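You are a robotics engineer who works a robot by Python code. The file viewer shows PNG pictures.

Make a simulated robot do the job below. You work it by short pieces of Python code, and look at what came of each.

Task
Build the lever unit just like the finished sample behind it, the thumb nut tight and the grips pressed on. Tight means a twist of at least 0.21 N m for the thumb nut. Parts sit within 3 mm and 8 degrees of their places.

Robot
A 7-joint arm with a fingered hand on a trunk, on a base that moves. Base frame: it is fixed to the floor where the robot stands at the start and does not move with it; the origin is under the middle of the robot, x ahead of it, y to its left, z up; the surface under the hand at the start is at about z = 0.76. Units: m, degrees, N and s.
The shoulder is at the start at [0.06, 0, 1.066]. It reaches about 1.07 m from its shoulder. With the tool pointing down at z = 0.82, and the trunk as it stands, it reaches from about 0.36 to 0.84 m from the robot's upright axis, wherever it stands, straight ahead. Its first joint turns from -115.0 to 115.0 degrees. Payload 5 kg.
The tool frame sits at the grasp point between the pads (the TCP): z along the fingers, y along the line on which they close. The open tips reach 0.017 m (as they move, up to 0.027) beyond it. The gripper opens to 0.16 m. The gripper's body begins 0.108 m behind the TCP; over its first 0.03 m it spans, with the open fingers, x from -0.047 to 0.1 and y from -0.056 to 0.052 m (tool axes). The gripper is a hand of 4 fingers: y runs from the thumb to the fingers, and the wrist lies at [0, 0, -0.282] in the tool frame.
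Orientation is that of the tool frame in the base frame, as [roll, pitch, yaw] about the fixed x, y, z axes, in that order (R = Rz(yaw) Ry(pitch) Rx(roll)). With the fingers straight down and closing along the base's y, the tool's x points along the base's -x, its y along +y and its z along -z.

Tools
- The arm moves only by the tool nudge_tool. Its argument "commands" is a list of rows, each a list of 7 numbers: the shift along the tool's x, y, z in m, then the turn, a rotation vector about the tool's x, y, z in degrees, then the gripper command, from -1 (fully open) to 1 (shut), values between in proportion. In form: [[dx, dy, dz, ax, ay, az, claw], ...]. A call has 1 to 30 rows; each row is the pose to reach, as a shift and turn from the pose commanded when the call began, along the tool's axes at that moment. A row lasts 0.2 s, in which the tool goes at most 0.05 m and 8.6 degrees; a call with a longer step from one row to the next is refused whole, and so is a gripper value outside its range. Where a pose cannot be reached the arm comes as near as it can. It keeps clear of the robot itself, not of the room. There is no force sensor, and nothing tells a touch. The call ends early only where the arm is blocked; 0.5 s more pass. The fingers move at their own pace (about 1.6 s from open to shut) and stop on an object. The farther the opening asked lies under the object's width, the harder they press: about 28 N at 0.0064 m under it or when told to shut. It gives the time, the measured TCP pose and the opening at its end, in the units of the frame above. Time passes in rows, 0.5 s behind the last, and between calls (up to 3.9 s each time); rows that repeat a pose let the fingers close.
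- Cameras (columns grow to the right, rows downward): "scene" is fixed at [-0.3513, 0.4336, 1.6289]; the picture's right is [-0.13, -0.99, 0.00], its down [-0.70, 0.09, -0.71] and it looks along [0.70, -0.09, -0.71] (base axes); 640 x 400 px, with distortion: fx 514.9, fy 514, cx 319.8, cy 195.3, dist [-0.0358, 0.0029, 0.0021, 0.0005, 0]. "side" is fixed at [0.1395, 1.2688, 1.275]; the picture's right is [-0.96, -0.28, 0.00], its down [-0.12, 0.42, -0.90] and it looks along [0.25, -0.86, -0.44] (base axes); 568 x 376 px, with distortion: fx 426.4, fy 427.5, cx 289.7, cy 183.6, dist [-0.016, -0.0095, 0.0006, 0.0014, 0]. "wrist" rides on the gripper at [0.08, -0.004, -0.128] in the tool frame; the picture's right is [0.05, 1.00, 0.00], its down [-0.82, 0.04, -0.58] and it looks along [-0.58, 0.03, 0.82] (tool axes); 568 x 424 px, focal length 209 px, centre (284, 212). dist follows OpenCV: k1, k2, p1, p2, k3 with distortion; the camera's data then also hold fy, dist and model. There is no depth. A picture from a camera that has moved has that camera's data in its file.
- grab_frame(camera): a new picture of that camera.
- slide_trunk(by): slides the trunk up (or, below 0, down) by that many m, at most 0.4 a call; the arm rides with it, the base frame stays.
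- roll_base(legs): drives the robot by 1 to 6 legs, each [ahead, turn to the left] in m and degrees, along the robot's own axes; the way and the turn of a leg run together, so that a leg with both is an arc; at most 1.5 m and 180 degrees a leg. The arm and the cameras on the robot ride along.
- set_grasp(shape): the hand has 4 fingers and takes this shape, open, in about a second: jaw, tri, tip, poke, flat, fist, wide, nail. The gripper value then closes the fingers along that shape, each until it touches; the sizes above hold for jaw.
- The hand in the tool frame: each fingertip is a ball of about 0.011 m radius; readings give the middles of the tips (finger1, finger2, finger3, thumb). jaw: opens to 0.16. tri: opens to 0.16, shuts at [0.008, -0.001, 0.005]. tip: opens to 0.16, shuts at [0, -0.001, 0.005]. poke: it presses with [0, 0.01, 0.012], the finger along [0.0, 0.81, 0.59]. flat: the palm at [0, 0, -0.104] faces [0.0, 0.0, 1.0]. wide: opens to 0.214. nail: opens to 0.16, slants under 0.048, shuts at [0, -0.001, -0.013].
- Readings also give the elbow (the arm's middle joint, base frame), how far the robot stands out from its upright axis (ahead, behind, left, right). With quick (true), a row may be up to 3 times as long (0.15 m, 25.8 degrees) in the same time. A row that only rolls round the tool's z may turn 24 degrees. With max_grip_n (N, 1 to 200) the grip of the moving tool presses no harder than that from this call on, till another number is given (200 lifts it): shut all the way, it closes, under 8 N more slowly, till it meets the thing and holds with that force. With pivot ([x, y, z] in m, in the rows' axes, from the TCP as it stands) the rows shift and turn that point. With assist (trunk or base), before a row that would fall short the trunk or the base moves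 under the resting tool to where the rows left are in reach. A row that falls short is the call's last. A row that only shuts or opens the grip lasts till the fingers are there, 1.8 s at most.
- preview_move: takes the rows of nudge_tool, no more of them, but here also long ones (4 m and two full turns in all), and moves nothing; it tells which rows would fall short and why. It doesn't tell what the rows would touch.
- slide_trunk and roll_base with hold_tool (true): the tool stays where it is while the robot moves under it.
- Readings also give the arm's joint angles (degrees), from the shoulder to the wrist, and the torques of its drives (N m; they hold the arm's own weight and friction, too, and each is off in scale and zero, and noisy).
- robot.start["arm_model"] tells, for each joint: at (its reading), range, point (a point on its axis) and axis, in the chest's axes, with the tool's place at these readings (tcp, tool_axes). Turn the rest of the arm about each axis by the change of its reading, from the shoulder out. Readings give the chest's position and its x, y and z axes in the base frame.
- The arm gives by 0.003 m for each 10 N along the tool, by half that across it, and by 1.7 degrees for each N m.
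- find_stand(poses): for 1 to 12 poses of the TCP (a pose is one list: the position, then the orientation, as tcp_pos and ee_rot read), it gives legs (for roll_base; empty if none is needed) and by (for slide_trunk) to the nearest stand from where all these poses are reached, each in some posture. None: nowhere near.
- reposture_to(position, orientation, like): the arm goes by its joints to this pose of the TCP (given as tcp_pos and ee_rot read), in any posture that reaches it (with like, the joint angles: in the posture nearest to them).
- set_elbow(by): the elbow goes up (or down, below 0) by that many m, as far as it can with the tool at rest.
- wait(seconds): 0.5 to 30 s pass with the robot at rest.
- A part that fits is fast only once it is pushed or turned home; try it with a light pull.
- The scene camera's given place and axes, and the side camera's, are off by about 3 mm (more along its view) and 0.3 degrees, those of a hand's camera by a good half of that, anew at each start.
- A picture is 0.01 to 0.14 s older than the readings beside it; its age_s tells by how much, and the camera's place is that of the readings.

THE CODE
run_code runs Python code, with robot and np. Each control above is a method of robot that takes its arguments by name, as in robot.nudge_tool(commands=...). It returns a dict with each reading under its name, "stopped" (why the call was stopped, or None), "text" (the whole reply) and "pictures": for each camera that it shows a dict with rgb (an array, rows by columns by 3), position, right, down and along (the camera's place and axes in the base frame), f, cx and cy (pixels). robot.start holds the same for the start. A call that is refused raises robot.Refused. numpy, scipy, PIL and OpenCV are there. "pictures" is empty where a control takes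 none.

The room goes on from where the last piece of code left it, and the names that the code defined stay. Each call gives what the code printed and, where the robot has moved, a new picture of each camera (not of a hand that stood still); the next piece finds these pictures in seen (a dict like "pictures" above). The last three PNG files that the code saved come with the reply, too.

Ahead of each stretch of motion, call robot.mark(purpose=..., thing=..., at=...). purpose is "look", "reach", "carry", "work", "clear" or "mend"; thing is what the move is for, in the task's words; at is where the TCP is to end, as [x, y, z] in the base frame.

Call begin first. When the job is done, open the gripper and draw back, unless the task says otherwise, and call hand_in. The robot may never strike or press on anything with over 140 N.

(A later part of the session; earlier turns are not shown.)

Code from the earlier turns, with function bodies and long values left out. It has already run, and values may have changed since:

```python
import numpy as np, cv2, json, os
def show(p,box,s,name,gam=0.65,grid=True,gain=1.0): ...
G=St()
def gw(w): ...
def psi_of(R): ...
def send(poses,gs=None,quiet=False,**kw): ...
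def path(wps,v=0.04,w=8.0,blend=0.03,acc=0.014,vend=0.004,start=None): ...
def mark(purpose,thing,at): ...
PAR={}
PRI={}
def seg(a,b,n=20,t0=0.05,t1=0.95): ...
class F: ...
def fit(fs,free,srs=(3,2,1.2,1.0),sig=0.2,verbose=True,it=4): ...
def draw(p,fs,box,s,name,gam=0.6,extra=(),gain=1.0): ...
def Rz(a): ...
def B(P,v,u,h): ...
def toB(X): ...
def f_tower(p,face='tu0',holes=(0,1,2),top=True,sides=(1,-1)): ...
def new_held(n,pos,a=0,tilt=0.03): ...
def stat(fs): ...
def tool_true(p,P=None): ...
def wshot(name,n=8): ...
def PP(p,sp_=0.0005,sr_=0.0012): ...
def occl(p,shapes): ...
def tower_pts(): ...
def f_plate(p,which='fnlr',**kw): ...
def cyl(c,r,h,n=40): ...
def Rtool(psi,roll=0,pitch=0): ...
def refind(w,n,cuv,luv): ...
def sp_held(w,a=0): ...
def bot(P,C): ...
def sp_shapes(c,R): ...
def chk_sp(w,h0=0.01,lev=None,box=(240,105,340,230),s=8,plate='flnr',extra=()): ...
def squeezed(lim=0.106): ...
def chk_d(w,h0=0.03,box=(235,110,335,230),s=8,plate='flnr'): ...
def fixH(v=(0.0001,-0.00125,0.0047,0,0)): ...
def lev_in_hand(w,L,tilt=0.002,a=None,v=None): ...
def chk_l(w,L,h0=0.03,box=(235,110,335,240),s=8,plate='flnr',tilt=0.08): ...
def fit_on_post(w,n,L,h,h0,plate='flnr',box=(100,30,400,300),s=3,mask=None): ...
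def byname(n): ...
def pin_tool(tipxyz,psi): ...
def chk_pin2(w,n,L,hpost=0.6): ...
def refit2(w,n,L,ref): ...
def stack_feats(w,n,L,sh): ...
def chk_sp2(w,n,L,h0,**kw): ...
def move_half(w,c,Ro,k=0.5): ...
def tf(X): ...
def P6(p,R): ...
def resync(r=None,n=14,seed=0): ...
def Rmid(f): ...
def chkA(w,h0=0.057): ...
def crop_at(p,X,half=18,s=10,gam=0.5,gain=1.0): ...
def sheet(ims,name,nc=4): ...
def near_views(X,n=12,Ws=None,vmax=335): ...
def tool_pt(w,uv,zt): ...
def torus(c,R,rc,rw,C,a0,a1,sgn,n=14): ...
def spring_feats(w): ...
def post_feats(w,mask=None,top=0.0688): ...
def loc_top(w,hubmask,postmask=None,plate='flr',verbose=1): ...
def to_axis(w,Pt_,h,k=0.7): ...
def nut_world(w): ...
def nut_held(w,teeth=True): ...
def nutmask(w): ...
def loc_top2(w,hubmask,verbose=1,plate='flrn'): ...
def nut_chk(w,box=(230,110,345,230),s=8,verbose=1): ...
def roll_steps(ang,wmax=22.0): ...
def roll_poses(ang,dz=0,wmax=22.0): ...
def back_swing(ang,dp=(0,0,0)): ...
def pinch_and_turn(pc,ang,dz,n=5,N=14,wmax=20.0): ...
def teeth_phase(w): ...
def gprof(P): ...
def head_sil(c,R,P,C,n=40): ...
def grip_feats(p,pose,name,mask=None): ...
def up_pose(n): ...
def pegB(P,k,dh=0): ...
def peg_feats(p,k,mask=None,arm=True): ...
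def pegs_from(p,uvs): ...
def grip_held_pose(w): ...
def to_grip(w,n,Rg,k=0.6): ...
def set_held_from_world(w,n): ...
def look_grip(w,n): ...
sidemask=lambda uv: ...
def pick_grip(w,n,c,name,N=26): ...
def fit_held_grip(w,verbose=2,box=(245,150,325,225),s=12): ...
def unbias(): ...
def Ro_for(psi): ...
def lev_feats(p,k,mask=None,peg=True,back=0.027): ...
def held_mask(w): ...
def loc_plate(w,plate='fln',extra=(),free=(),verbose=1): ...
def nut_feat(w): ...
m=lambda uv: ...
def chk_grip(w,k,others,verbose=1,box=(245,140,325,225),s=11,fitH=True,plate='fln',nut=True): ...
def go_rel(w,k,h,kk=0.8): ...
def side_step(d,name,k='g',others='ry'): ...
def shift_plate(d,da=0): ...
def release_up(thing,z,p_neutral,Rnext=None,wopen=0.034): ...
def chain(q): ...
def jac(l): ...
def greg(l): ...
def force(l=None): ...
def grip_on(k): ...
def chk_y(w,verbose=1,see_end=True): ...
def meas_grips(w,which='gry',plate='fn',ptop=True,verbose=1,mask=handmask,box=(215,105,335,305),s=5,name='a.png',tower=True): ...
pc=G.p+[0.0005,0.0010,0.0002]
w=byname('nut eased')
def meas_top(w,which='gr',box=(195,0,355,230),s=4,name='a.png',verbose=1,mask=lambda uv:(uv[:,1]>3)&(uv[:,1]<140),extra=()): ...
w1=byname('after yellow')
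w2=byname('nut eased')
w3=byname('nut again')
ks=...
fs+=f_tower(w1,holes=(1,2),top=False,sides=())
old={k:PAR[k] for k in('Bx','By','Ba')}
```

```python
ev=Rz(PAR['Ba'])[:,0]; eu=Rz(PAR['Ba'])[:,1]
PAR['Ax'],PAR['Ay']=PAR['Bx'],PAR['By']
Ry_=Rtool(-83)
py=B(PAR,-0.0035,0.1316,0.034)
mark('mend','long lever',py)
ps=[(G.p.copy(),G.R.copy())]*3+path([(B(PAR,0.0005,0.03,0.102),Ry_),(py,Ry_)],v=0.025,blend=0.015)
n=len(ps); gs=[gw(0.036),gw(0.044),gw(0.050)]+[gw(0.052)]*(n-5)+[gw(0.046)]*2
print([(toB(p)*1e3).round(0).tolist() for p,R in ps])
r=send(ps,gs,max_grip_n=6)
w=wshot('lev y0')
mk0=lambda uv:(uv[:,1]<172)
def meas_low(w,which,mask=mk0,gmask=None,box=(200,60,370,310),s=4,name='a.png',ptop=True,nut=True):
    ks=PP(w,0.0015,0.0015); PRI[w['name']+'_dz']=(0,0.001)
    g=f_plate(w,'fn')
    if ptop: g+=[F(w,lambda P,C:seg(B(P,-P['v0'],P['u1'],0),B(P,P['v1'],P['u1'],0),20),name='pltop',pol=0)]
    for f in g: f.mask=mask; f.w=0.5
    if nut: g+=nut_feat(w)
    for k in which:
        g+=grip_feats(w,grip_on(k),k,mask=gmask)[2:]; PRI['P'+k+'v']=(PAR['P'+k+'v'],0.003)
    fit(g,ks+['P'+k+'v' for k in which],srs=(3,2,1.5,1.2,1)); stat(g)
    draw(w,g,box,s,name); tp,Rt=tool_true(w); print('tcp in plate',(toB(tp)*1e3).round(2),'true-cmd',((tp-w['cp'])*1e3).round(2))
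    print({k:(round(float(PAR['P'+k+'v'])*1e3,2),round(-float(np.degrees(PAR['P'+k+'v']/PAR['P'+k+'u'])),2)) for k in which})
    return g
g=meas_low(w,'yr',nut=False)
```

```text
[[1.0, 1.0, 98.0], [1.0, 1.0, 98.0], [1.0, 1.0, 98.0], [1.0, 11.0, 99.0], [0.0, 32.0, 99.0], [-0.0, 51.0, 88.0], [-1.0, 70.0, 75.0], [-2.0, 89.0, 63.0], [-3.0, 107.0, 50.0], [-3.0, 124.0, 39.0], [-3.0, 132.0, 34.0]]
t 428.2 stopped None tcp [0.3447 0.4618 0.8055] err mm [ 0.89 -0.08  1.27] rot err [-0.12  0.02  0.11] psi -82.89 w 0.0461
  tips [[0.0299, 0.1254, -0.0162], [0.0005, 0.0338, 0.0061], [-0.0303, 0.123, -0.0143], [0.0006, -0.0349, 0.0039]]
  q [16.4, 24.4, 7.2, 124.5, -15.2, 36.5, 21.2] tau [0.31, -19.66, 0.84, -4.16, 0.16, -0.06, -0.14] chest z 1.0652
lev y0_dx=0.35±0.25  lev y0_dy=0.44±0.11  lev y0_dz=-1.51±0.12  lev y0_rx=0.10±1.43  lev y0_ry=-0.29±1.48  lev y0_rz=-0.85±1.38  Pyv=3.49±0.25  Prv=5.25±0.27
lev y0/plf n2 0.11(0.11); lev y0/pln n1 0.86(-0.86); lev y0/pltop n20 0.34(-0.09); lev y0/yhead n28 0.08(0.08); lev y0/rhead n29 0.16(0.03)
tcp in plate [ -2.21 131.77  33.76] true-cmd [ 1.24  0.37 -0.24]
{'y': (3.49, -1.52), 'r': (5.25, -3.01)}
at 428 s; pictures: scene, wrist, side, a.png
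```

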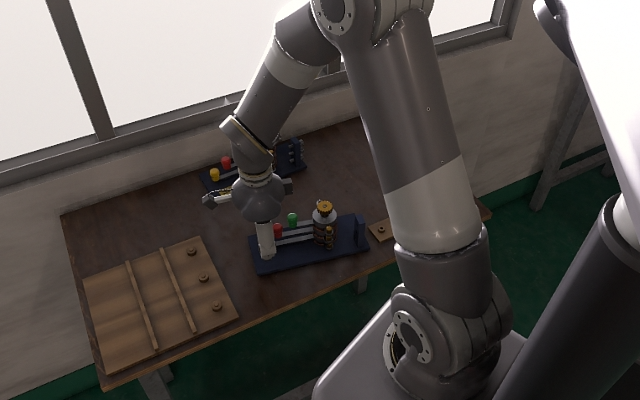

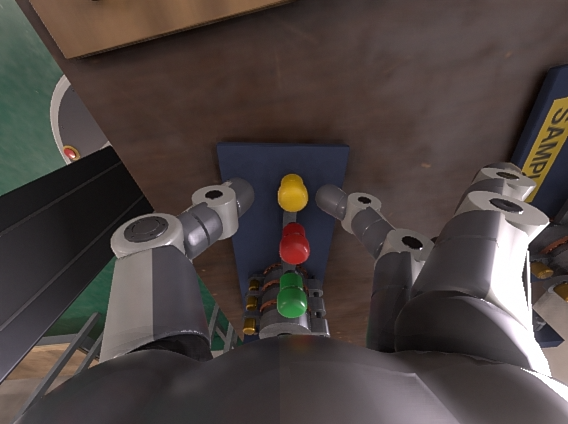

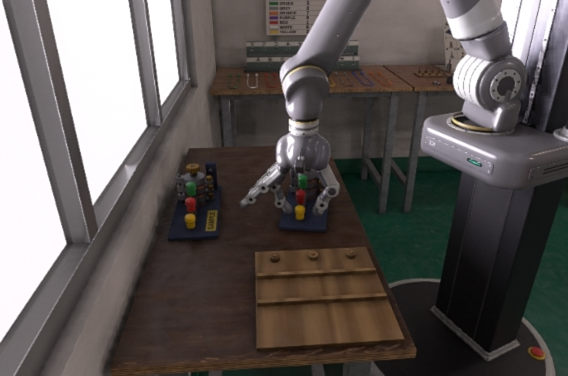

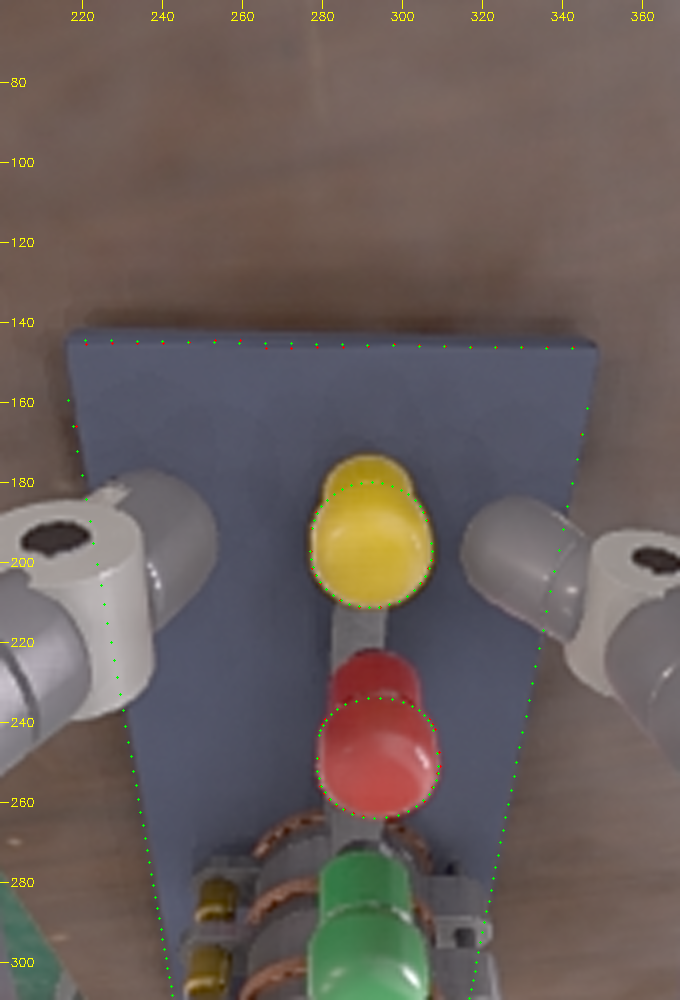

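```python
mark('mend','long lever',G.p)
r=send([(G.p.copy(),G.R.copy())]*5,[gw(x) for x in(0.038,0.034,0.0305,0.027,0.0238)])
w=wshot('lev y1'); print(force())
def f_plate_d(w,mask,n=110):
    out=[F(w,lambda P,C:seg(B(P,P['v1'],-P['u0'],0),B(P,P['v1'],P['u1'],0),n,0.02,0.985),name='plf'),F(w,lambda P,C:seg(B(P,-P['v0'],-P['u0'],0),B(P,-P['v0'],P['u1'],0),n,0.02,0.985),name='pln')]
    for f in out: f.mask=mask; f.w=0.4
    return out
def meas_low(w,which,mask=mk0,gmask=None,box=(200,120,370,340),s=4,name='a.png',ptop=True,nut=True):
    ks=PP(w,0.0015,0.0015); PRI[w['name']+'_dz']=(0,0.001)
    g=f_plate_d(w,mask)
    if ptop: g+=[F(w,lambda P,C:seg(B(P,-P['v0'],P['u1'],0),B(P,P['v1'],P['u1'],0),20),name='pltop',pol=0,w=0.3)]
    if nut: g+=nut_feat(w)
    for k in which:
        g+=grip_feats(w,grip_on(k),k,mask=gmask)[2:]; PRI['P'+k+'v']=(PAR['P'+k+'v'],0.003)
    fit(g,ks+['P'+k+'v' for k in which],srs=(4,3,2,1.5,1.2,1)); stat(g)
    draw(w,g,box,s,name); tp,Rt=tool_true(w); print('tcp in plate',(toB(tp)*1e3).round(2),'true-cmd',((tp-w['cp'])*1e3).round(2))
    print({k:(round(float(PAR['P'+k+'v'])*1e3,2),round(-float(np.degrees(PAR['P'+k+'v']/PAR['P'+k+'u'])),2)) for k in which})
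    return g
mk1=lambda uv:(uv[:,1]<180)|((uv[:,1]>242)&(uv[:,1]<300))
g=meas_low(byname('lev y0'),'yrg',mask=mk1,nut=False,name='b.png')
PAR['Pyv']=-0.002; PAR['Prv']=0.002; PAR['Pgv']=0.002
g=meas_low(w,'yrg',mask=mk1,nut=False,gmask=lambda uv:(uv[:,1]>205)|(uv[:,1]<187))
```

```text
t 430.9 stopped None tcp [0.3463 0.462  0.8063] err mm [2.49 0.13 2.04] rot err [-0.01 -0.21  0.07] psi -82.93 w 0.0235
  tips [[0.0297, 0.1106, -0.0039], [-0.0004, 0.0234, 0.006], [-0.0302, 0.1105, -0.0044], [0.0005, -0.0218, 0.0033]]
  q [16.5, 24.3, 7.2, 124.5, -15.2, 36.4, 21.1] tau [-0.68, -18.47, 1.43, -2.5, 0.3, 0.58, -0.06] chest z 1.0653
(array([-2.8,  0.5, -1. ]), array([0.4, 0.5, 1.3]))
lev y0_dx=-0.52±0.12  lev y0_dy=0.51±0.10  lev y0_dz=-1.27±0.10  lev y0_rx=-1.54±1.23  lev y0_ry=-0.23±1.48  lev y0_rz=-0.83±0.82  Pyv=2.66±0.13  Prv=4.45±0.14  Pgv=3.04±0.16
lev y0/plf n51 0.58(0.51); lev y0/pln n63 0.15(-0.14); lev y0/pltop n20 0.39(0.03); lev y0/yhead n27 0.09(0.07); lev y0/rhead n29 0.21(0.13); lev y0/ghead n29 0.16(0.09)
tcp in plate [ -3.06 131.97  34.  ] true-cmd [ 0.37  0.43 -0.  ]
{'y': (2.66, -1.16), 'r': (4.45, -2.55), 'g': (3.04, -2.57)}
lev y1_dx=-0.85±0.13  lev y1_dy=-0.03±0.11  lev y1_dz=-1.83±0.11  lev y1_rx=-1.03±1.26  lev y1_ry=0.17±1.48  lev y1_rz=0.46±0.87  Pyv=1.22±0.15  Prv=3.25±0.14  Pgv=2.12±0.16
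lev y1/plf n53 0.72(0.71); lev y1/pln n61 0.14(-0.11); lev y1/pltop n20 0.41(-0.12); lev y1/yhead n13 0.09(0.07); lev y1/rhead n28 0.15(0.14); lev y1/ghead n29 0.08(0.04)
tcp in plate [ -1.87 131.44  34.2 ] true-cmd [1.64 0.1  0.2 ]
{'y': (1.22, -0.53), 'r': (3.25, -1.86), 'g': (2.12, -1.79)}
at 431 s; pictures: scene, wrist, side, b.png, a.png
```

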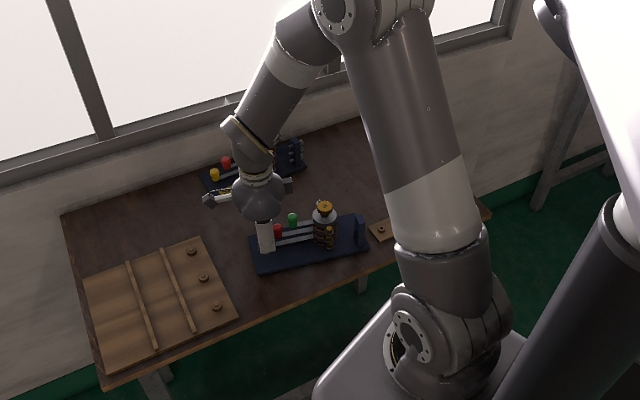

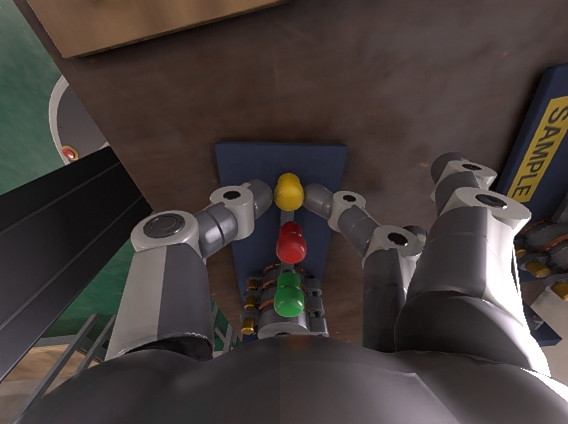

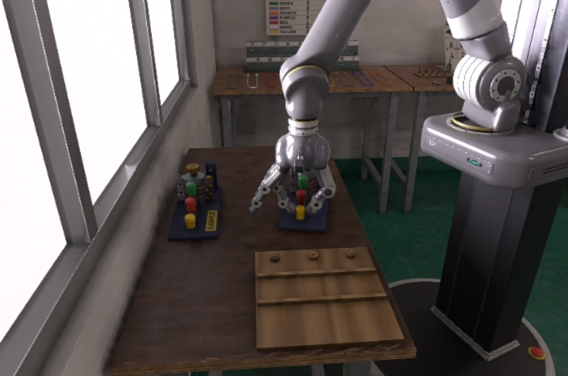

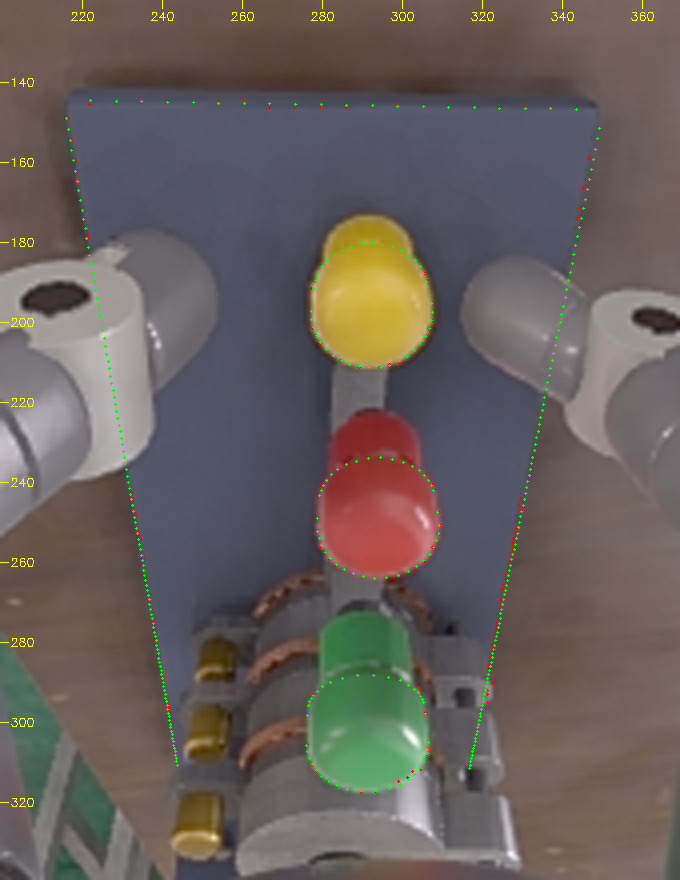

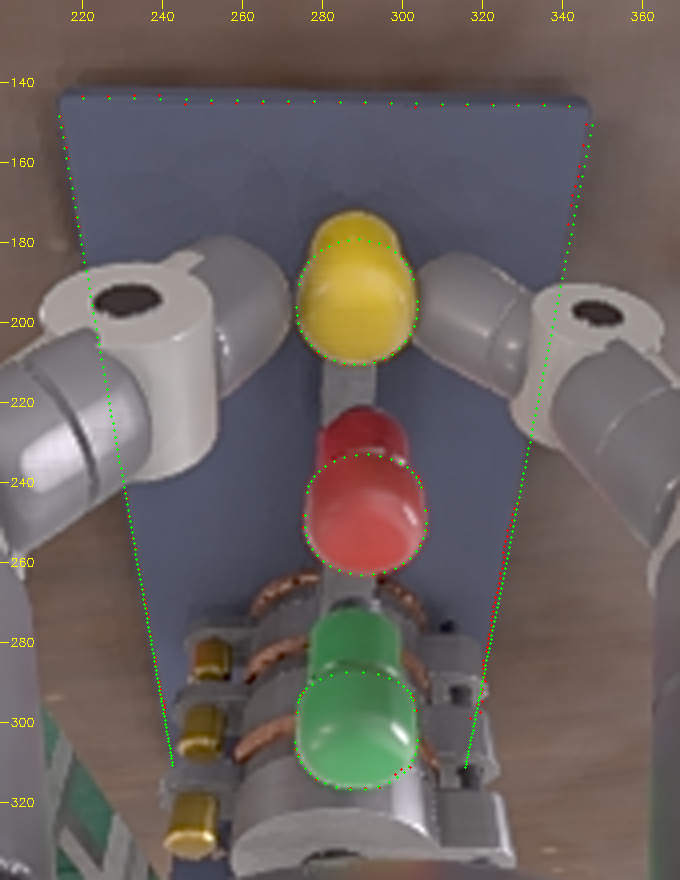

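```python
p1=G.p-ev*0.0036
mark('mend','long lever',p1)
ps=[(G.p+(p1-G.p)*t,G.R.copy()) for t in(0.25,0.5,0.75,1.0)]
r=send(ps)
w=wshot('lev y2'); print(force())
PAR['Pyv']=-0.0015; PAR['Prv']=0.0012; PAR['Pgv']=0.0008
g=meas_low(w,'yrg',mask=mk1,nut=False,gmask=lambda uv:(uv[:,1]>205)|(uv[:,1]<187))
```

```text
t 432.2 stopped None tcp [0.3417 0.4607 0.8057] err mm [ 1.51 -0.55  1.46] rot err [ 0.13 -0.26  0.11] psi -82.89 w 0.0263
  tips [[0.0303, 0.1255, -0.016], [-0.0005, 0.0264, 0.0067], [-0.0299, 0.124, -0.0149], [0.0006, -0.0236, 0.0041]]
  q [16.4, 23.9, 7.3, 125.2, -15.0, 35.8, 21.4] tau [-0.58, -16.91, 1.07, -0.82, 0.27, 1.22, -0.1] chest z 1.0653
(array([-5. , -1. , -2.2]), array([0.4, 0.5, 1.3]))
lev y2_dx=-0.20±0.11  lev y2_dy=0.11±0.10  lev y2_dz=-1.14±0.10  lev y2_rx=-0.51±1.25  lev y2_ry=-0.01±1.48  lev y2_rz=0.01±0.79  Pyv=0.80±0.13  Prv=2.95±0.13  Pgv=1.93±0.16
lev y2/plf n44 0.66(0.54); lev y2/pln n63 0.11(-0.08); lev y2/pltop n20 0.42(-0.12); lev y2/yhead n14 0.14(0.13); lev y2/rhead n28 0.16(0.11); lev y2/ghead n30 0.12(0.10)
tcp in plate [ -5.88 130.95  34.32] true-cmd [ 1.3  -0.45  0.32]
{'y': (0.8, -0.35), 'r': (2.95, -1.69), 'g': (1.93, -1.63)}
at 432 s; pictures: scene, wrist, side, a.png
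```

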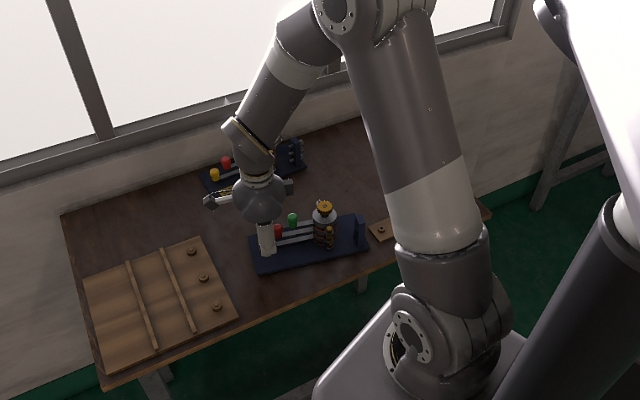

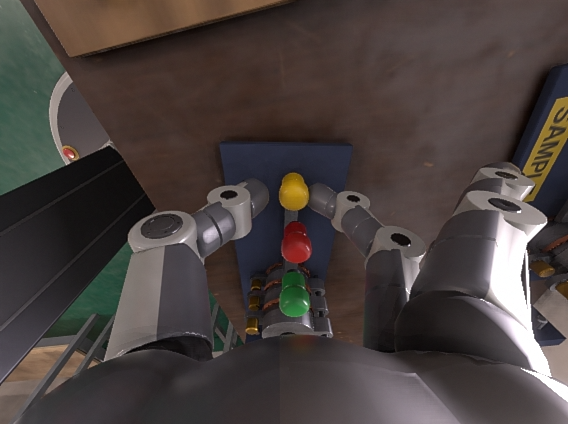

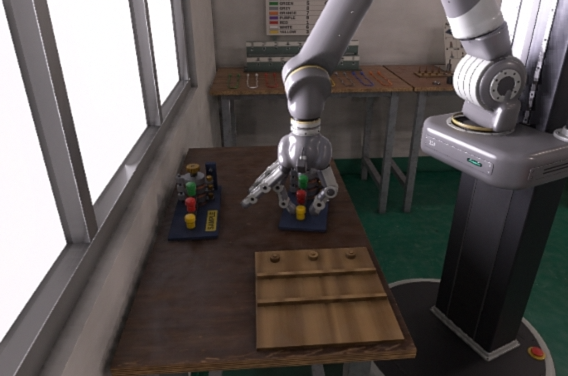

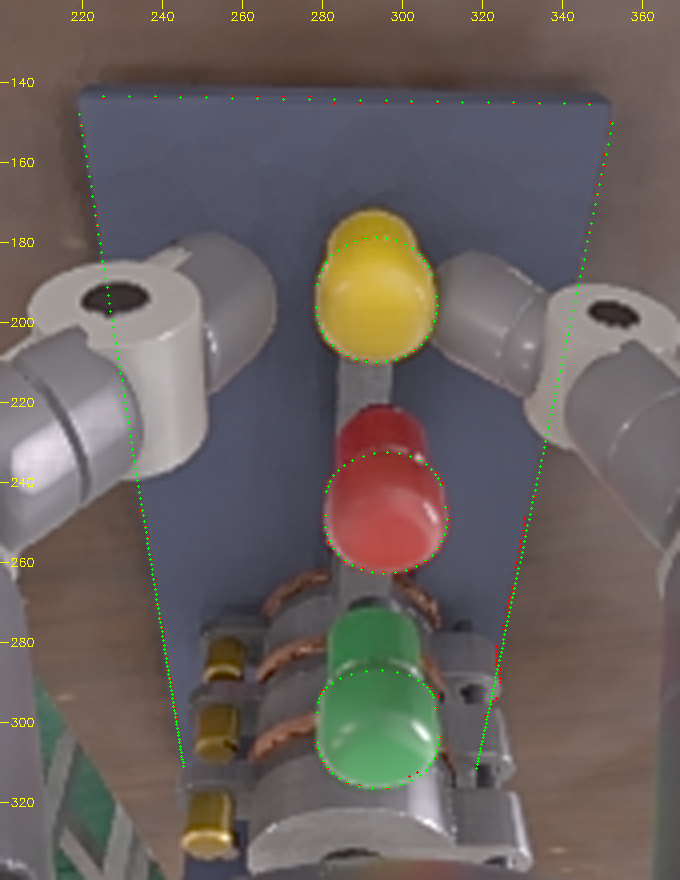

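```python
for l in G.log:
    b=toB(l['cp'])*1e3
    if np.hypot(b[0],b[1])<5 and 95<b[2]<125 and l['t']>280:
        print(l['t'],'h',b[2].round(1),'psi',round(psi_of(l['cR'])),'q7',l['joint angles'][6],'tau7',l['joint torques'][6],'w',l['width'])
ims=[show(byname(n),(235,140,335,240),5,None) for n in['at spring','lift spring','spring down','spring released','nut over post','nut at tip']]
sheet(ims,'a.png',3)
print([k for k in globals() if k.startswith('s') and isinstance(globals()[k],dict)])
```

```text
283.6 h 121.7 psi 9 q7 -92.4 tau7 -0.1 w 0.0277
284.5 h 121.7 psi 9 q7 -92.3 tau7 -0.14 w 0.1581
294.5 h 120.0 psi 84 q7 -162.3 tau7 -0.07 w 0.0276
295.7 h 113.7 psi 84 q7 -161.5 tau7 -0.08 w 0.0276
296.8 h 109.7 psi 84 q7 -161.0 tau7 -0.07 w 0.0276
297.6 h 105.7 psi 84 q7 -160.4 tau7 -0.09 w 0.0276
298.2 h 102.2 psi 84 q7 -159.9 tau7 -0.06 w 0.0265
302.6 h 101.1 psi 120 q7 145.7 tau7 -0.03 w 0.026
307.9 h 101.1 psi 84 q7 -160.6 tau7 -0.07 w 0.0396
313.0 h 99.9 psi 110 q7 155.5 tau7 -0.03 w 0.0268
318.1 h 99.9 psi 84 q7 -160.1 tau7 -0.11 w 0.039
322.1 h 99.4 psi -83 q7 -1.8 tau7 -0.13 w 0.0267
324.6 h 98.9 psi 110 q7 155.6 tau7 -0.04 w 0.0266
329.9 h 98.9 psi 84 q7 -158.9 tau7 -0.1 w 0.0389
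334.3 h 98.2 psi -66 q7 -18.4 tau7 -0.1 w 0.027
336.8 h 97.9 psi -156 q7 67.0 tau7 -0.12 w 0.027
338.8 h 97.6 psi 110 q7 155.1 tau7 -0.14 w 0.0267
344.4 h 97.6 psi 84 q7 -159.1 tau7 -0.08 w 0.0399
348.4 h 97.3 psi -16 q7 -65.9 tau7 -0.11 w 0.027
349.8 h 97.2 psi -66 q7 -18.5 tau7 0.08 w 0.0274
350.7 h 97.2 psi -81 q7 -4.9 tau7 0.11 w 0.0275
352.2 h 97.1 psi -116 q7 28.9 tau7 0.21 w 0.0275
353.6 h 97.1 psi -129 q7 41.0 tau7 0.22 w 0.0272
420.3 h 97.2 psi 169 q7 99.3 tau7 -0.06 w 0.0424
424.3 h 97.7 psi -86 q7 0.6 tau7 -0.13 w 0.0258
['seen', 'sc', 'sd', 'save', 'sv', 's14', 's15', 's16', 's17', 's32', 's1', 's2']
at 432 s; pictures: a.png
```

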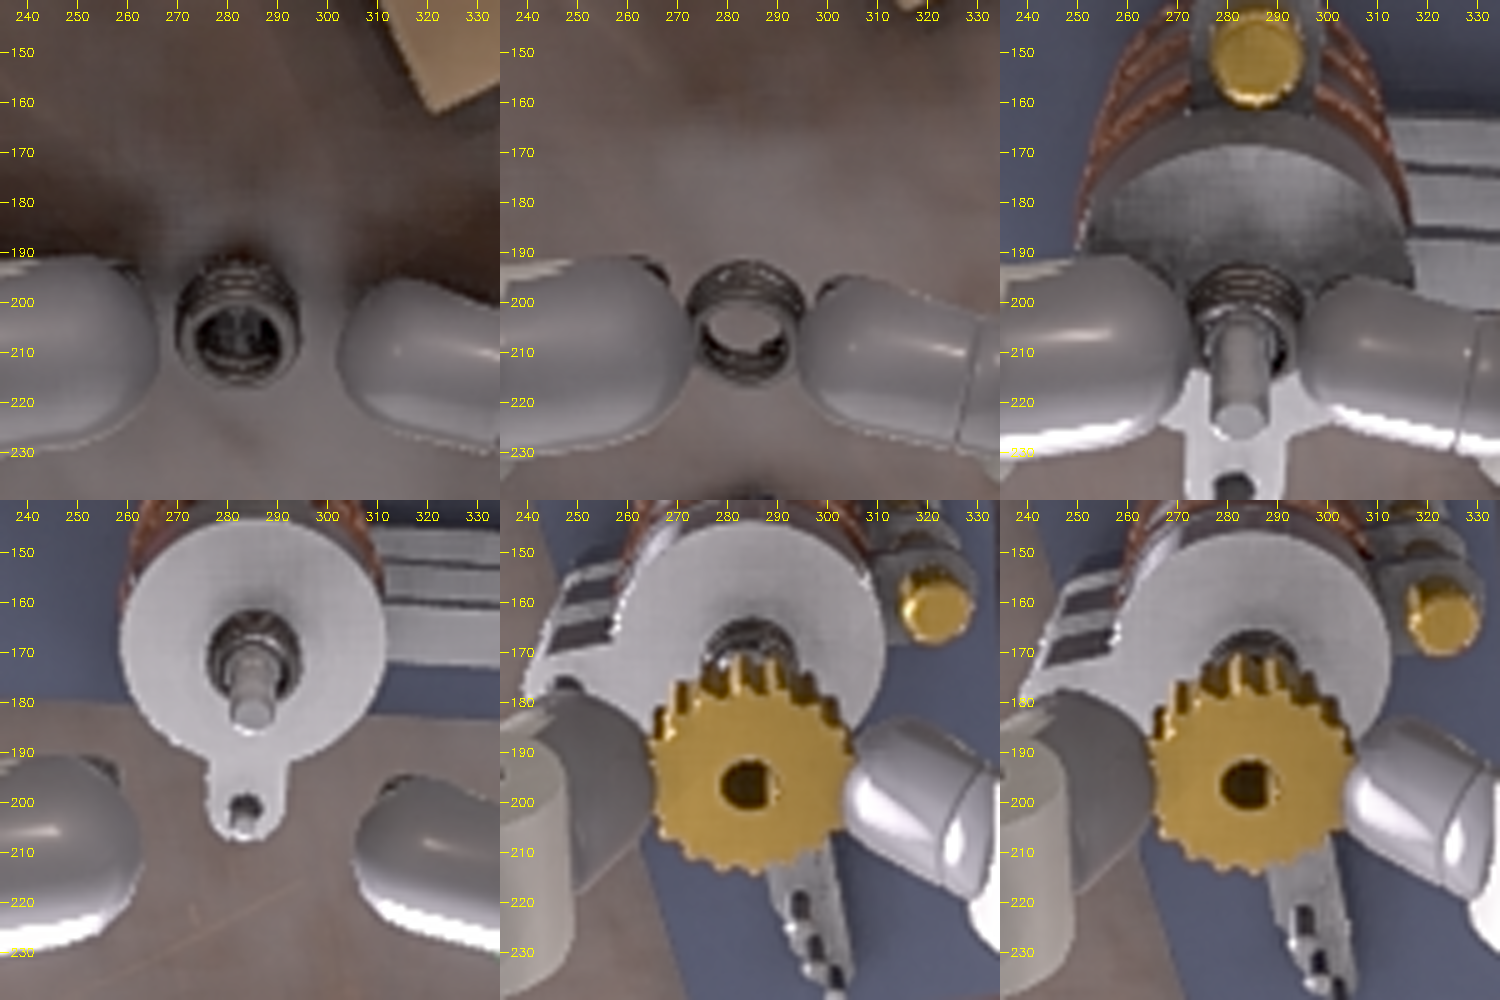

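```python
pn=B(PAR,0.0,0.0003,0.0977)
mark('mend','thumb nut',pn)
p0=B(PAR,-0.001,0.1316,0.034)
ps=[(G.p+ev*0.003,G.R.copy()),(p0,G.R.copy())]+path([(B(PAR,0.0,0.040,0.100),Rtool(-85)),(pn,Rtool(-143))],v=0.025,blend=0.012,start=(p0,G.R))
n=len(ps); gs=[gw(0.036),gw(0.046)]+[gw(0.056)]*(n-4)+[gw(0.050),gw(0.044)]
for (p,R),g_ in zip(ps,gs):
    hw=(1-g_)*0.04; f=toB(p+R@[0,hw+0.011,0.006])*1e3; t=toB(p+R@[0,-hw-0.013,0.004])*1e3
    print((toB(p)*1e3).round(0),round(psi_of(R)),'finger',f.round(0),round(np.hypot(*f[:2])),'thumb',t.round(0),round(np.hypot(*t[:2])))
```

```text
[ -4. 132.  34.] -83 finger [ 25. 131.  28.] 133 thumb [-35. 133.  30.] 137
[ -1. 132.  34.] -83 finger [ 33. 130.  28.] 134 thumb [-37. 133.  30.] 138
[ -1. 121.  41.] -83 finger [ 38. 120.  35.] 126 thumb [-42. 123.  37.] 130
[ -1. 102.  55.] -84 finger [ 38. 101.  49.] 108 thumb [-42. 104.  51.] 112
[-0. 83. 69.] -84 finger [38. 80. 63.] 89 thumb [-41.  85.  65.] 94
[-0. 63. 84.] -85 finger [39. 60. 78.] 72 thumb [-41.  65.  80.] 77
[-0. 43. 98.] -86 finger [39. 40. 92.] 55 thumb [-41.  46.  94.] 62
[ -0.  34. 100.] -93 finger [38. 26. 94.] 46 thumb [-40.  43.  96.] 59
[-0. 29. 99.] -101 finger [37. 15. 93.] 40 thumb [-38.  43.  95.] 58
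[ 0. 24. 99.] -109 finger [34.  5. 93.] 35 thumb [-36.  43.  95.] 56
[-0. 18. 99.] -117 finger [32. -5. 93.] 32 thumb [-33.  42.  95.] 54
[ 0. 13. 98.] -125 finger [ 28. -14.  92.] 32 thumb [-30.  41.  94.] 51
[ 0.  8. 98.] -132 finger [ 24. -23.  92.] 33 thumb [-26.  40.  94.] 47
[ 0.  3. 98.] -140 finger [ 19. -28.  92.] 34 thumb [-20.  35.  94.] 40
[ 0.  0. 98.] -143 finger [ 15. -29.  92.] 33 thumb [-16.  31.  94.] 35
at 432 s; pictures: none, as the robot has not moved
```

```python
r=send(ps,gs,max_grip_n=28)
w=wshot('nut again 2'); print(force())
new_held('H',[0,0,0.0036],0,0.002)
g=nut_chk(w,box=(170,60,400,240),s=4)
print(teeth_phase(w))
```

```text
t 435.7 stopped None tcp [0.3669 0.3323 0.8687] err mm [-1.09 -0.5   0.71] rot err [0.1  0.21 0.14] psi -142.86 w 0.0402
  tips [[0.0299, 0.12, -0.0113], [-0.0003, 0.0265, 0.0052], [-0.0299, 0.1173, -0.0087], [0.0003, -0.0316, 0.0042]]
  q [22.1, 13.2, -6.1, 128.5, -9.3, 44.8, 53.7] tau [0.27, -15.77, -0.37, -5.17, 0.04, -0.04, -0.18] chest z 1.0652
(array([ 0.2,  0.1, -2.4]), array([0.4, 0.4, 1.3]))
Hx=1.03±0.43  Hy=0.54±0.05  Hz=2.44±0.71
nut again 2_dx=0.53±0.07  nut again 2_dy=-0.24±0.08  nut again 2_dz=-0.19±0.22  nut again 2_rx=0.29±0.98  nut again 2_ry=-0.51±0.95  nut again 2_rz=-0.13±0.92
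nut again 2/plf n34 0.62(0.62); nut again 2/pll n19 0.17(0.05); nut again 2/plr n7 0.45(-0.45); nut again 2/pln n18 0.11(-0.09); nut again 2/ttoptu0 n0 0.00(0.00); nut again 2/ttoptu1 n0 0.00(0.00); nut again 2/ttopv1 n0 0.00(0.00); nut again 2/ttopv-1 n0 0.00(0.00); nut again 2/Ahub n17 0.22(0.02); nut again 2/Alug n12 0.09(-0.01)
true-cmd [-0.5661 -0.737   0.5205]
nut top [ 0.48 -0.32 95.77] bottom [ 0.43 -0.28 79.77]
[3.4 3.1]
at 436 s; pictures: scene, wrist, side, a.png
```

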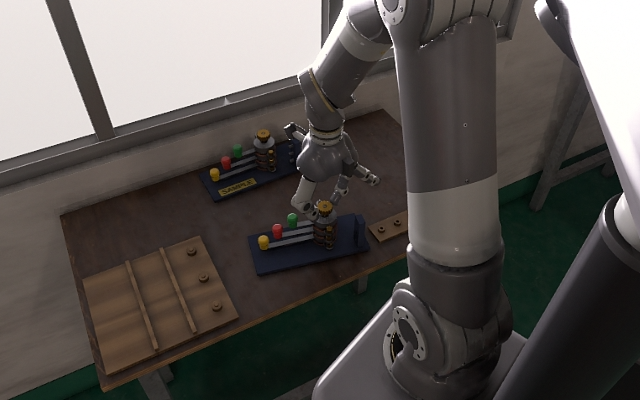

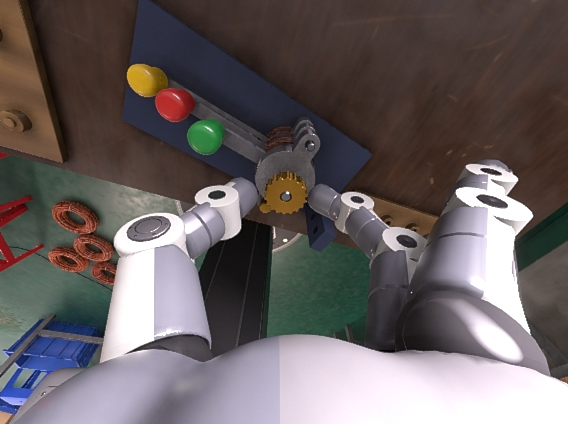

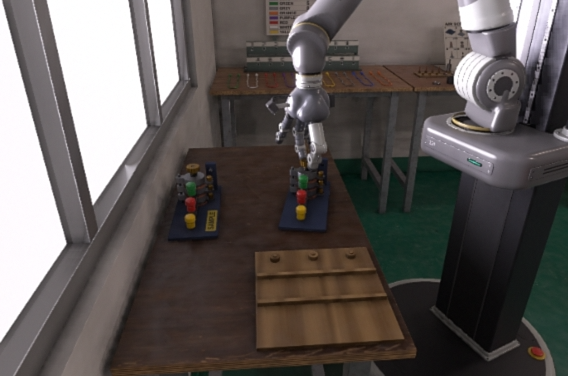

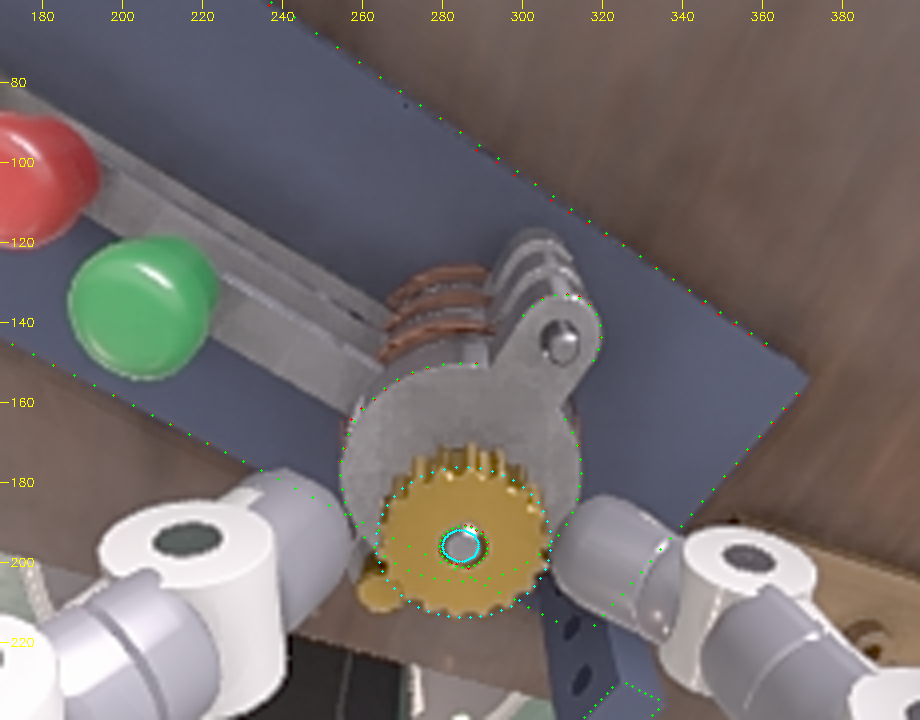

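```python
def meas_any(w,which='gry',mask=None,box=(100,0,400,230),s=3,name='b.png',plate='fnlr'):
    ks=PP(w,0.0015,0.0015); PRI[w['name']+'_dz']=(0,0.001)
    sh=[np.vstack(cyl(B(PAR,0,0,0.095),0.03,0.095)),np.vstack(cyl(B(PAR,-0.035,0,0.068),0.009,0.068)),np.vstack(cyl(B(PAR,0.035,0,0.077),0.008,0.077)),tower_pts()]+[np.vstack(cyl(pegB(PAR,k,0.028),0.012,0.028)) for k in 'gry']
    m0=occl(w,sh); m=lambda uv:m0(uv)&(uv[:,1]>3)
    g=f_plate(w,plate)
    for f in g: f.mask=m; f.w=0.5
    g+=nut_feat(w)
    for i,k in enumerate('gry'):
        if k not in which: continue
        mk_=occl(w,[np.vstack(cyl(pegB(PAR,o,0.028),0.0112,0.016)) for o in 'gry'[:i]])
        g+=grip_feats(w,grip_on(k),k,mask=lambda uv,mk_=mk_:mk_(uv)&(uv[:,1]>3))[2:]; PRI['P'+k+'v']=(PAR['P'+k+'v'],0.003)
    fit(g,ks+['P'+k+'v' for k in which],srs=(4,3,2,1.5,1.2,1)); stat(g)
    draw(w,g,box,s,name); tp,Rt=tool_true(w); print('tcp in plate',(toB(tp)*1e3).round(2),'true-cmd',((tp-w['cp'])*1e3).round(2))
    print({k:(round(float(PAR['P'+k+'v'])*1e3,2),round(-float(np.degrees(PAR['P'+k+'v']/PAR['P'+k+'u'])),2)) for k in which})
    return g
g=meas_any(w)
pc=G.p+[0.0003,0.0004,0]
mark('mend','thumb nut',pc)
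r=pinch_and_turn(pc,60,0.0002,n=6,N=18,wmax=16)
w=wshot('nut eased 2'); print(force())
new_held('H',[0,0,0.0036],0,0.002)
g=nut_chk(w,box=(225,60,345,230),s=4,verbose=0)
print(teeth_phase(w))
g=meas_any(w,'gr',name='c.png',box=(190,0,380,230),plate='fn')
```

```text
nut again 2_dx=0.26±0.10  nut again 2_dy=0.15±0.04  nut again 2_dz=-2.08±0.14  nut again 2_rx=-3.21±0.73  nut again 2_ry=-1.93±1.00  nut again 2_rz=0.25±0.91  Pgv=2.27±0.10  Prv=3.09±0.11  Pyv=0.64±0.12
nut again 2/plf n35 0.32(0.27); nut again 2/pln n17 1.01(-1.01); nut again 2/pll n6 0.90(0.62); nut again 2/plr n7 0.27(0.27); nut again 2/nutbore n16 0.26(-0.04); nut again 2/ghead n28 0.11(-0.03); nut again 2/rhead n28 0.11(0.10); nut again 2/yhead n24 0.08(-0.02)
tcp in plate [-0.87  0.09 96.33] true-cmd [-0.83 -0.35 -1.37]
{'g': (2.27, -1.92), 'r': (3.09, -1.77), 'y': (0.64, -0.28)}
t 439.6 stopped None tcp [0.3683 0.3324 0.8685] err mm [-0.05 -0.78  0.34] rot err [-0.01 -0.14 -0.26] psi -83.26 w 0.0279
  tips [[0.0296, 0.0954, 0.0048], [0.0001, 0.0241, 0.0057], [-0.0307, 0.0936, 0.0043], [0.0001, -0.0249, 0.0029]]
  q [32.8, 13.0, 5.5, 128.6, -13.7, 44.6, -1.6] tau [-1.58, -16.78, 1.52, -7.5, 0.46, -0.13, -0.14] chest z 1.065
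(array([0.8, 2.8, 2.3]), array([0.4, 0.4, 1.3]))
nut top [ 0.15 -0.59 94.41] bottom [ 0.19 -0.6  78.41]
[4.3 3. ]
nut eased 2_dx=-0.88±0.09  nut eased 2_dy=-0.23±0.04  nut eased 2_dz=-1.43±0.16  nut eased 2_rx=-0.20±1.11  nut eased 2_ry=-0.02±1.01  nut eased 2_rz=-0.24±1.15  Pgv=1.73±0.10  Prv=2.51±0.11
nut eased 2/plf n21 0.42(0.42); nut eased 2/pln n23 0.31(-0.31); nut eased 2/nutbore n16 0.32(0.05); nut eased 2/ghead n39 0.12(-0.04); nut eased 2/rhead n33 0.09(0.03)
tcp in plate [-0.72 -0.21 96.81] true-cmd [-0.93 -1.01 -1.09]
{'g': (1.73, -1.46), 'r': (2.51, -1.44)}
at 440 s; pictures: scene, wrist, side, b.png, a.png, c.png
```

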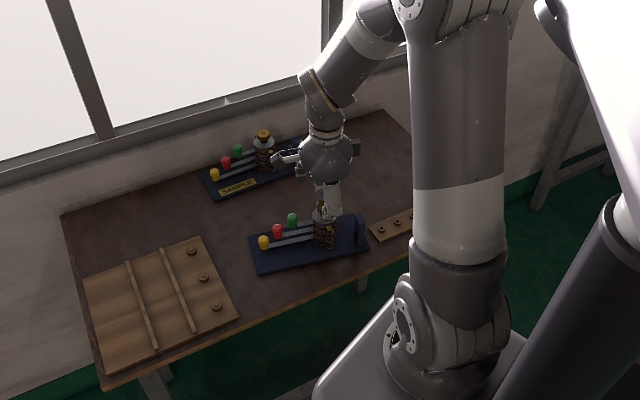

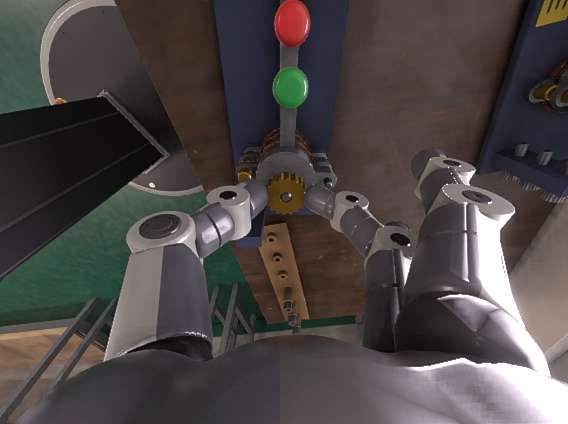

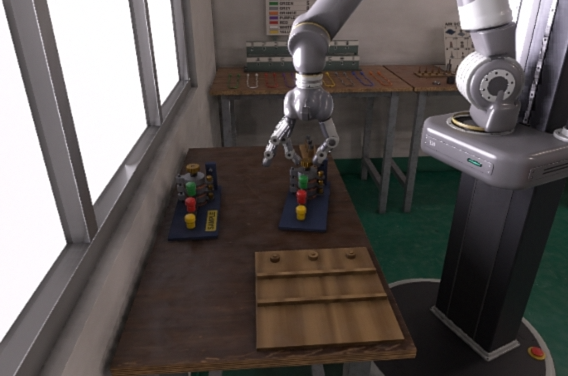

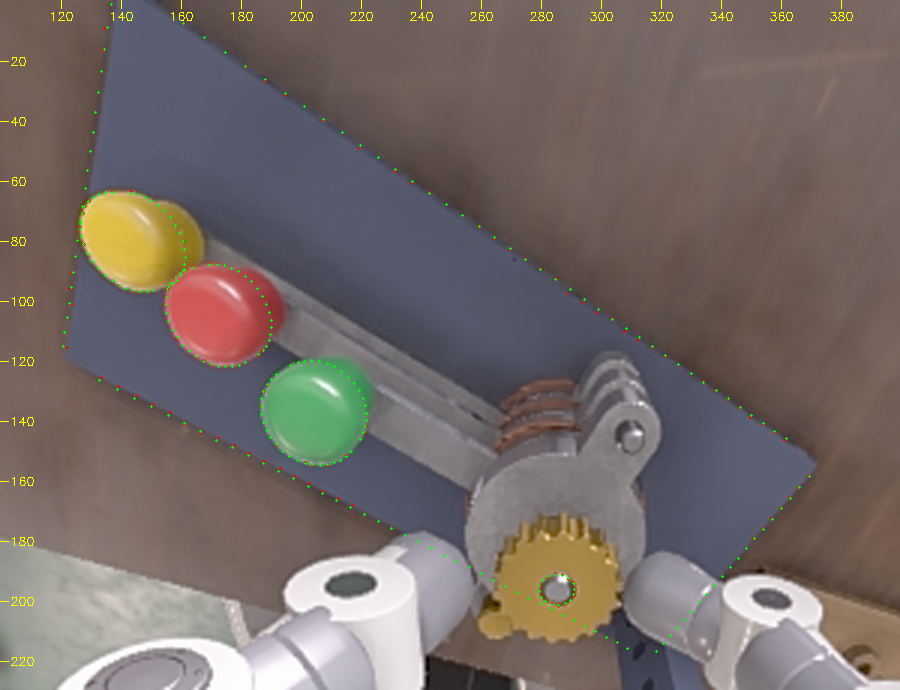

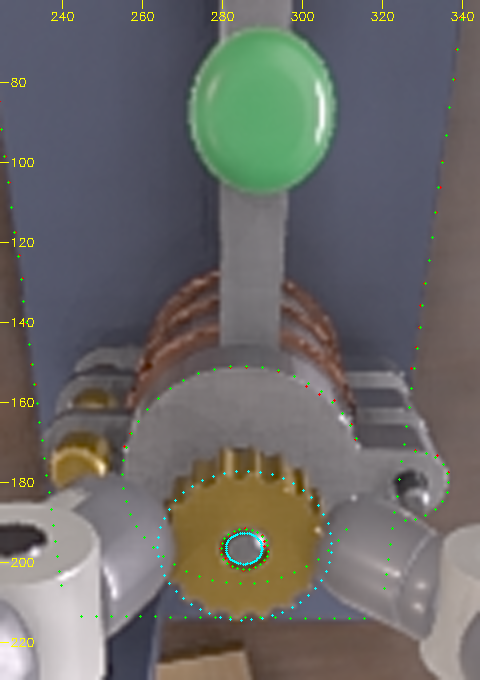

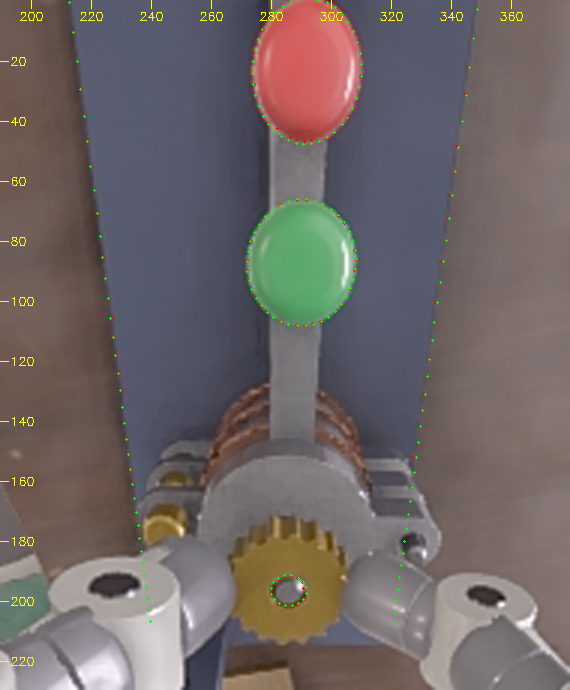

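```python
py=B(PAR,-0.0038,0.1316,0.034)
mark('mend','long lever',py)
ps=[(G.p.copy(),G.R.copy())]*3+path([(B(PAR,0.0005,0.03,0.102),Ry_),(py,Ry_)],v=0.025,blend=0.015)
n=len(ps); gs=[gw(0.036),gw(0.044),gw(0.050)]+[gw(0.052)]*(n-5)+[gw(0.046),gw(0.042)]
ps+=[ps[-1]]*5; gs+=[gw(x) for x in(0.038,0.034,0.0305,0.027,0.0238)]
r=send(ps,gs,max_grip_n=6)
w=wshot('lev y3'); print(force())
PAR['Pyv']=-0.001; PAR['Prv']=0.0015; PAR['Pgv']=0.001
gm=lambda uv:(uv[:,1]>205)|(uv[:,1]<187)
g=meas_low(w,'yrg',mask=mk1,nut=False,gmask=gm)
```

```text
t 445.5 stopped None tcp [0.3417 0.4613 0.8058] err mm [-1.8  -0.57  1.48] rot err [ 0.01 -0.14 -0.22] psi -83.22 w 0.0231
  tips [[0.0307, 0.1118, -0.0036], [-0.0007, 0.0191, 0.0042], [-0.0301, 0.1173, -0.0095], [-0.0003, -0.0231, 0.004]]
  q [16.6, 24.0, 7.5, 125.1, -15.2, 36.0, 21.9] tau [0.46, -19.54, 0.83, -3.86, 0.13, 0.06, -0.15] chest z 1.065
(array([-0.5,  0. ,  0.3]), array([0.4, 0.5, 1.3]))
lev y3_dx=-0.14±0.12  lev y3_dy=0.01±0.10  lev y3_dz=-1.65±0.10  lev y3_rx=-0.56±1.24  lev y3_ry=0.13±1.47  lev y3_rz=0.11±0.83  Pyv=-7.10±0.16  Prv=0.95±0.14  Pgv=0.64±0.16
lev y3/plf n50 0.51(0.46); lev y3/pln n62 0.18(-0.17); lev y3/pltop n20 0.26(-0.01); lev y3/yhead n10 0.06(-0.01); lev y3/rhead n28 0.19(0.17); lev y3/ghead n30 0.13(0.07)
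tcp in plate [ -5.81 131.35  33.82] true-cmd [-1.95 -0.56 -0.18]
{'y': (-7.1, 3.09), 'r': (0.95, -0.55), 'g': (0.64, -0.54)}
at 446 s; pictures: scene, wrist, side, a.png
```

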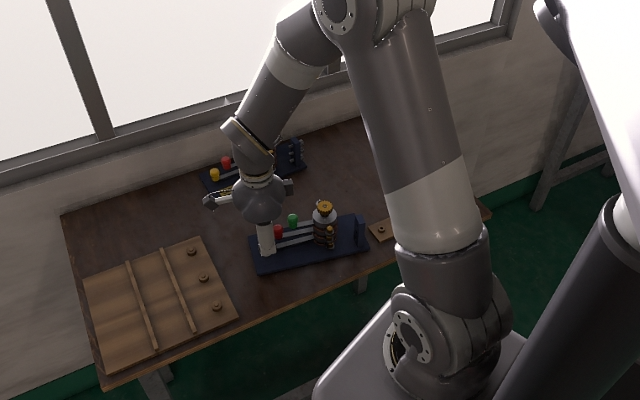

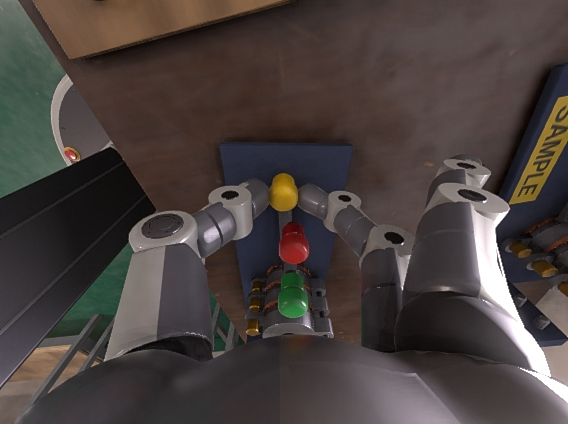

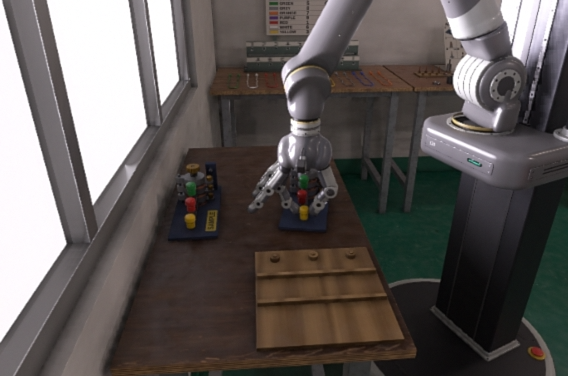

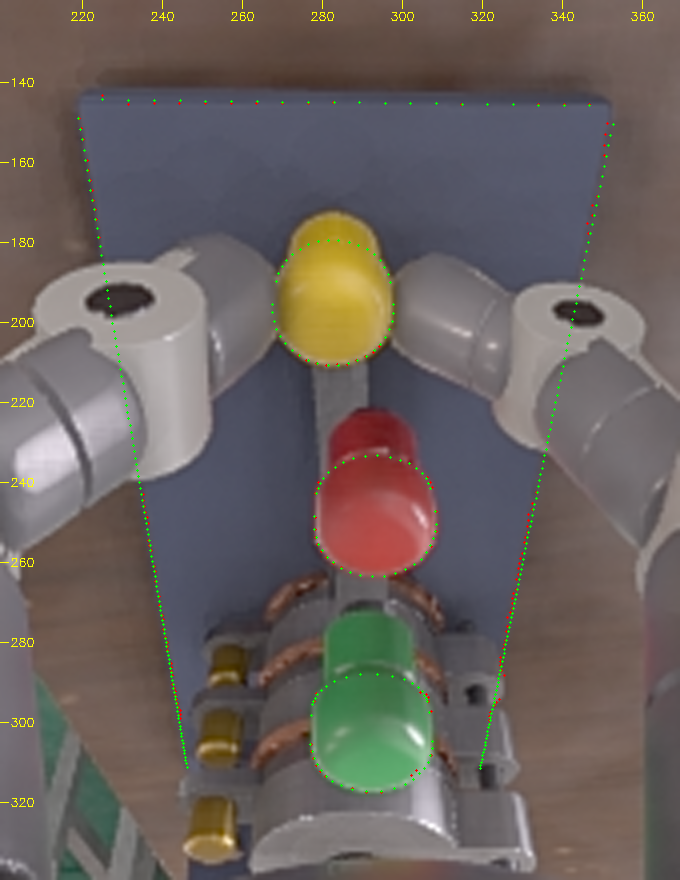

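```python
p1=G.p+ev*0.0048
mark('mend','long lever',p1)
ps=[(G.p+(p1-G.p)*t,G.R.copy()) for t in(0.2,0.5,0.8,1.0)]
r=send(ps)
w=wshot('lev y4'); print(force())
PAR['Pyv']=-0.0015; PAR['Prv']=0.004; PAR['Pgv']=0.003
g=meas_low(w,'yrg',mask=mk1,nut=False,gmask=gm)
```

```text
t 446.8 stopped None tcp [0.3478 0.4624 0.8067] err mm [-0.4  -0.16  2.47] rot err [-0.11 -0.08 -0.28] psi -83.28 w 0.024
  tips [[0.03, 0.1252, -0.0148], [0.0004, 0.0229, 0.0071], [-0.0303, 0.1241, -0.0158], [0.0005, -0.0247, 0.0038]]
  q [16.7, 24.4, 7.4, 124.2, -15.3, 36.6, 21.4] tau [0.36, -19.15, 0.03, -4.65, -0.01, -0.24, -0.09] chest z 1.065
(array([ 1.1, -0.3, -1.2]), array([0.4, 0.4, 1.3]))
lev y4_dx=-0.98±0.14  lev y4_dy=-0.09±0.10  lev y4_dz=-2.03±0.11  lev y4_rx=-0.82±1.27  lev y4_ry=0.56±1.47  lev y4_rz=-0.22±0.93  Pyv=-3.36±0.15  Prv=3.76±0.15  Pgv=2.50±0.16
lev y4/plf n59 0.77(0.67); lev y4/pln n63 0.16(-0.16); lev y4/pltop n20 0.41(-0.22); lev y4/yhead n14 0.06(-0.02); lev y4/rhead n28 0.17(0.17); lev y4/ghead n30 0.11(0.06)
tcp in plate [ -0.4  131.57  34.44] true-cmd [-1.37 -0.25  0.44]
{'y': (-3.36, 1.46), 'r': (3.76, -2.16), 'g': (2.5, -2.11)}
at 447 s; pictures: scene, wrist, side, a.png
```

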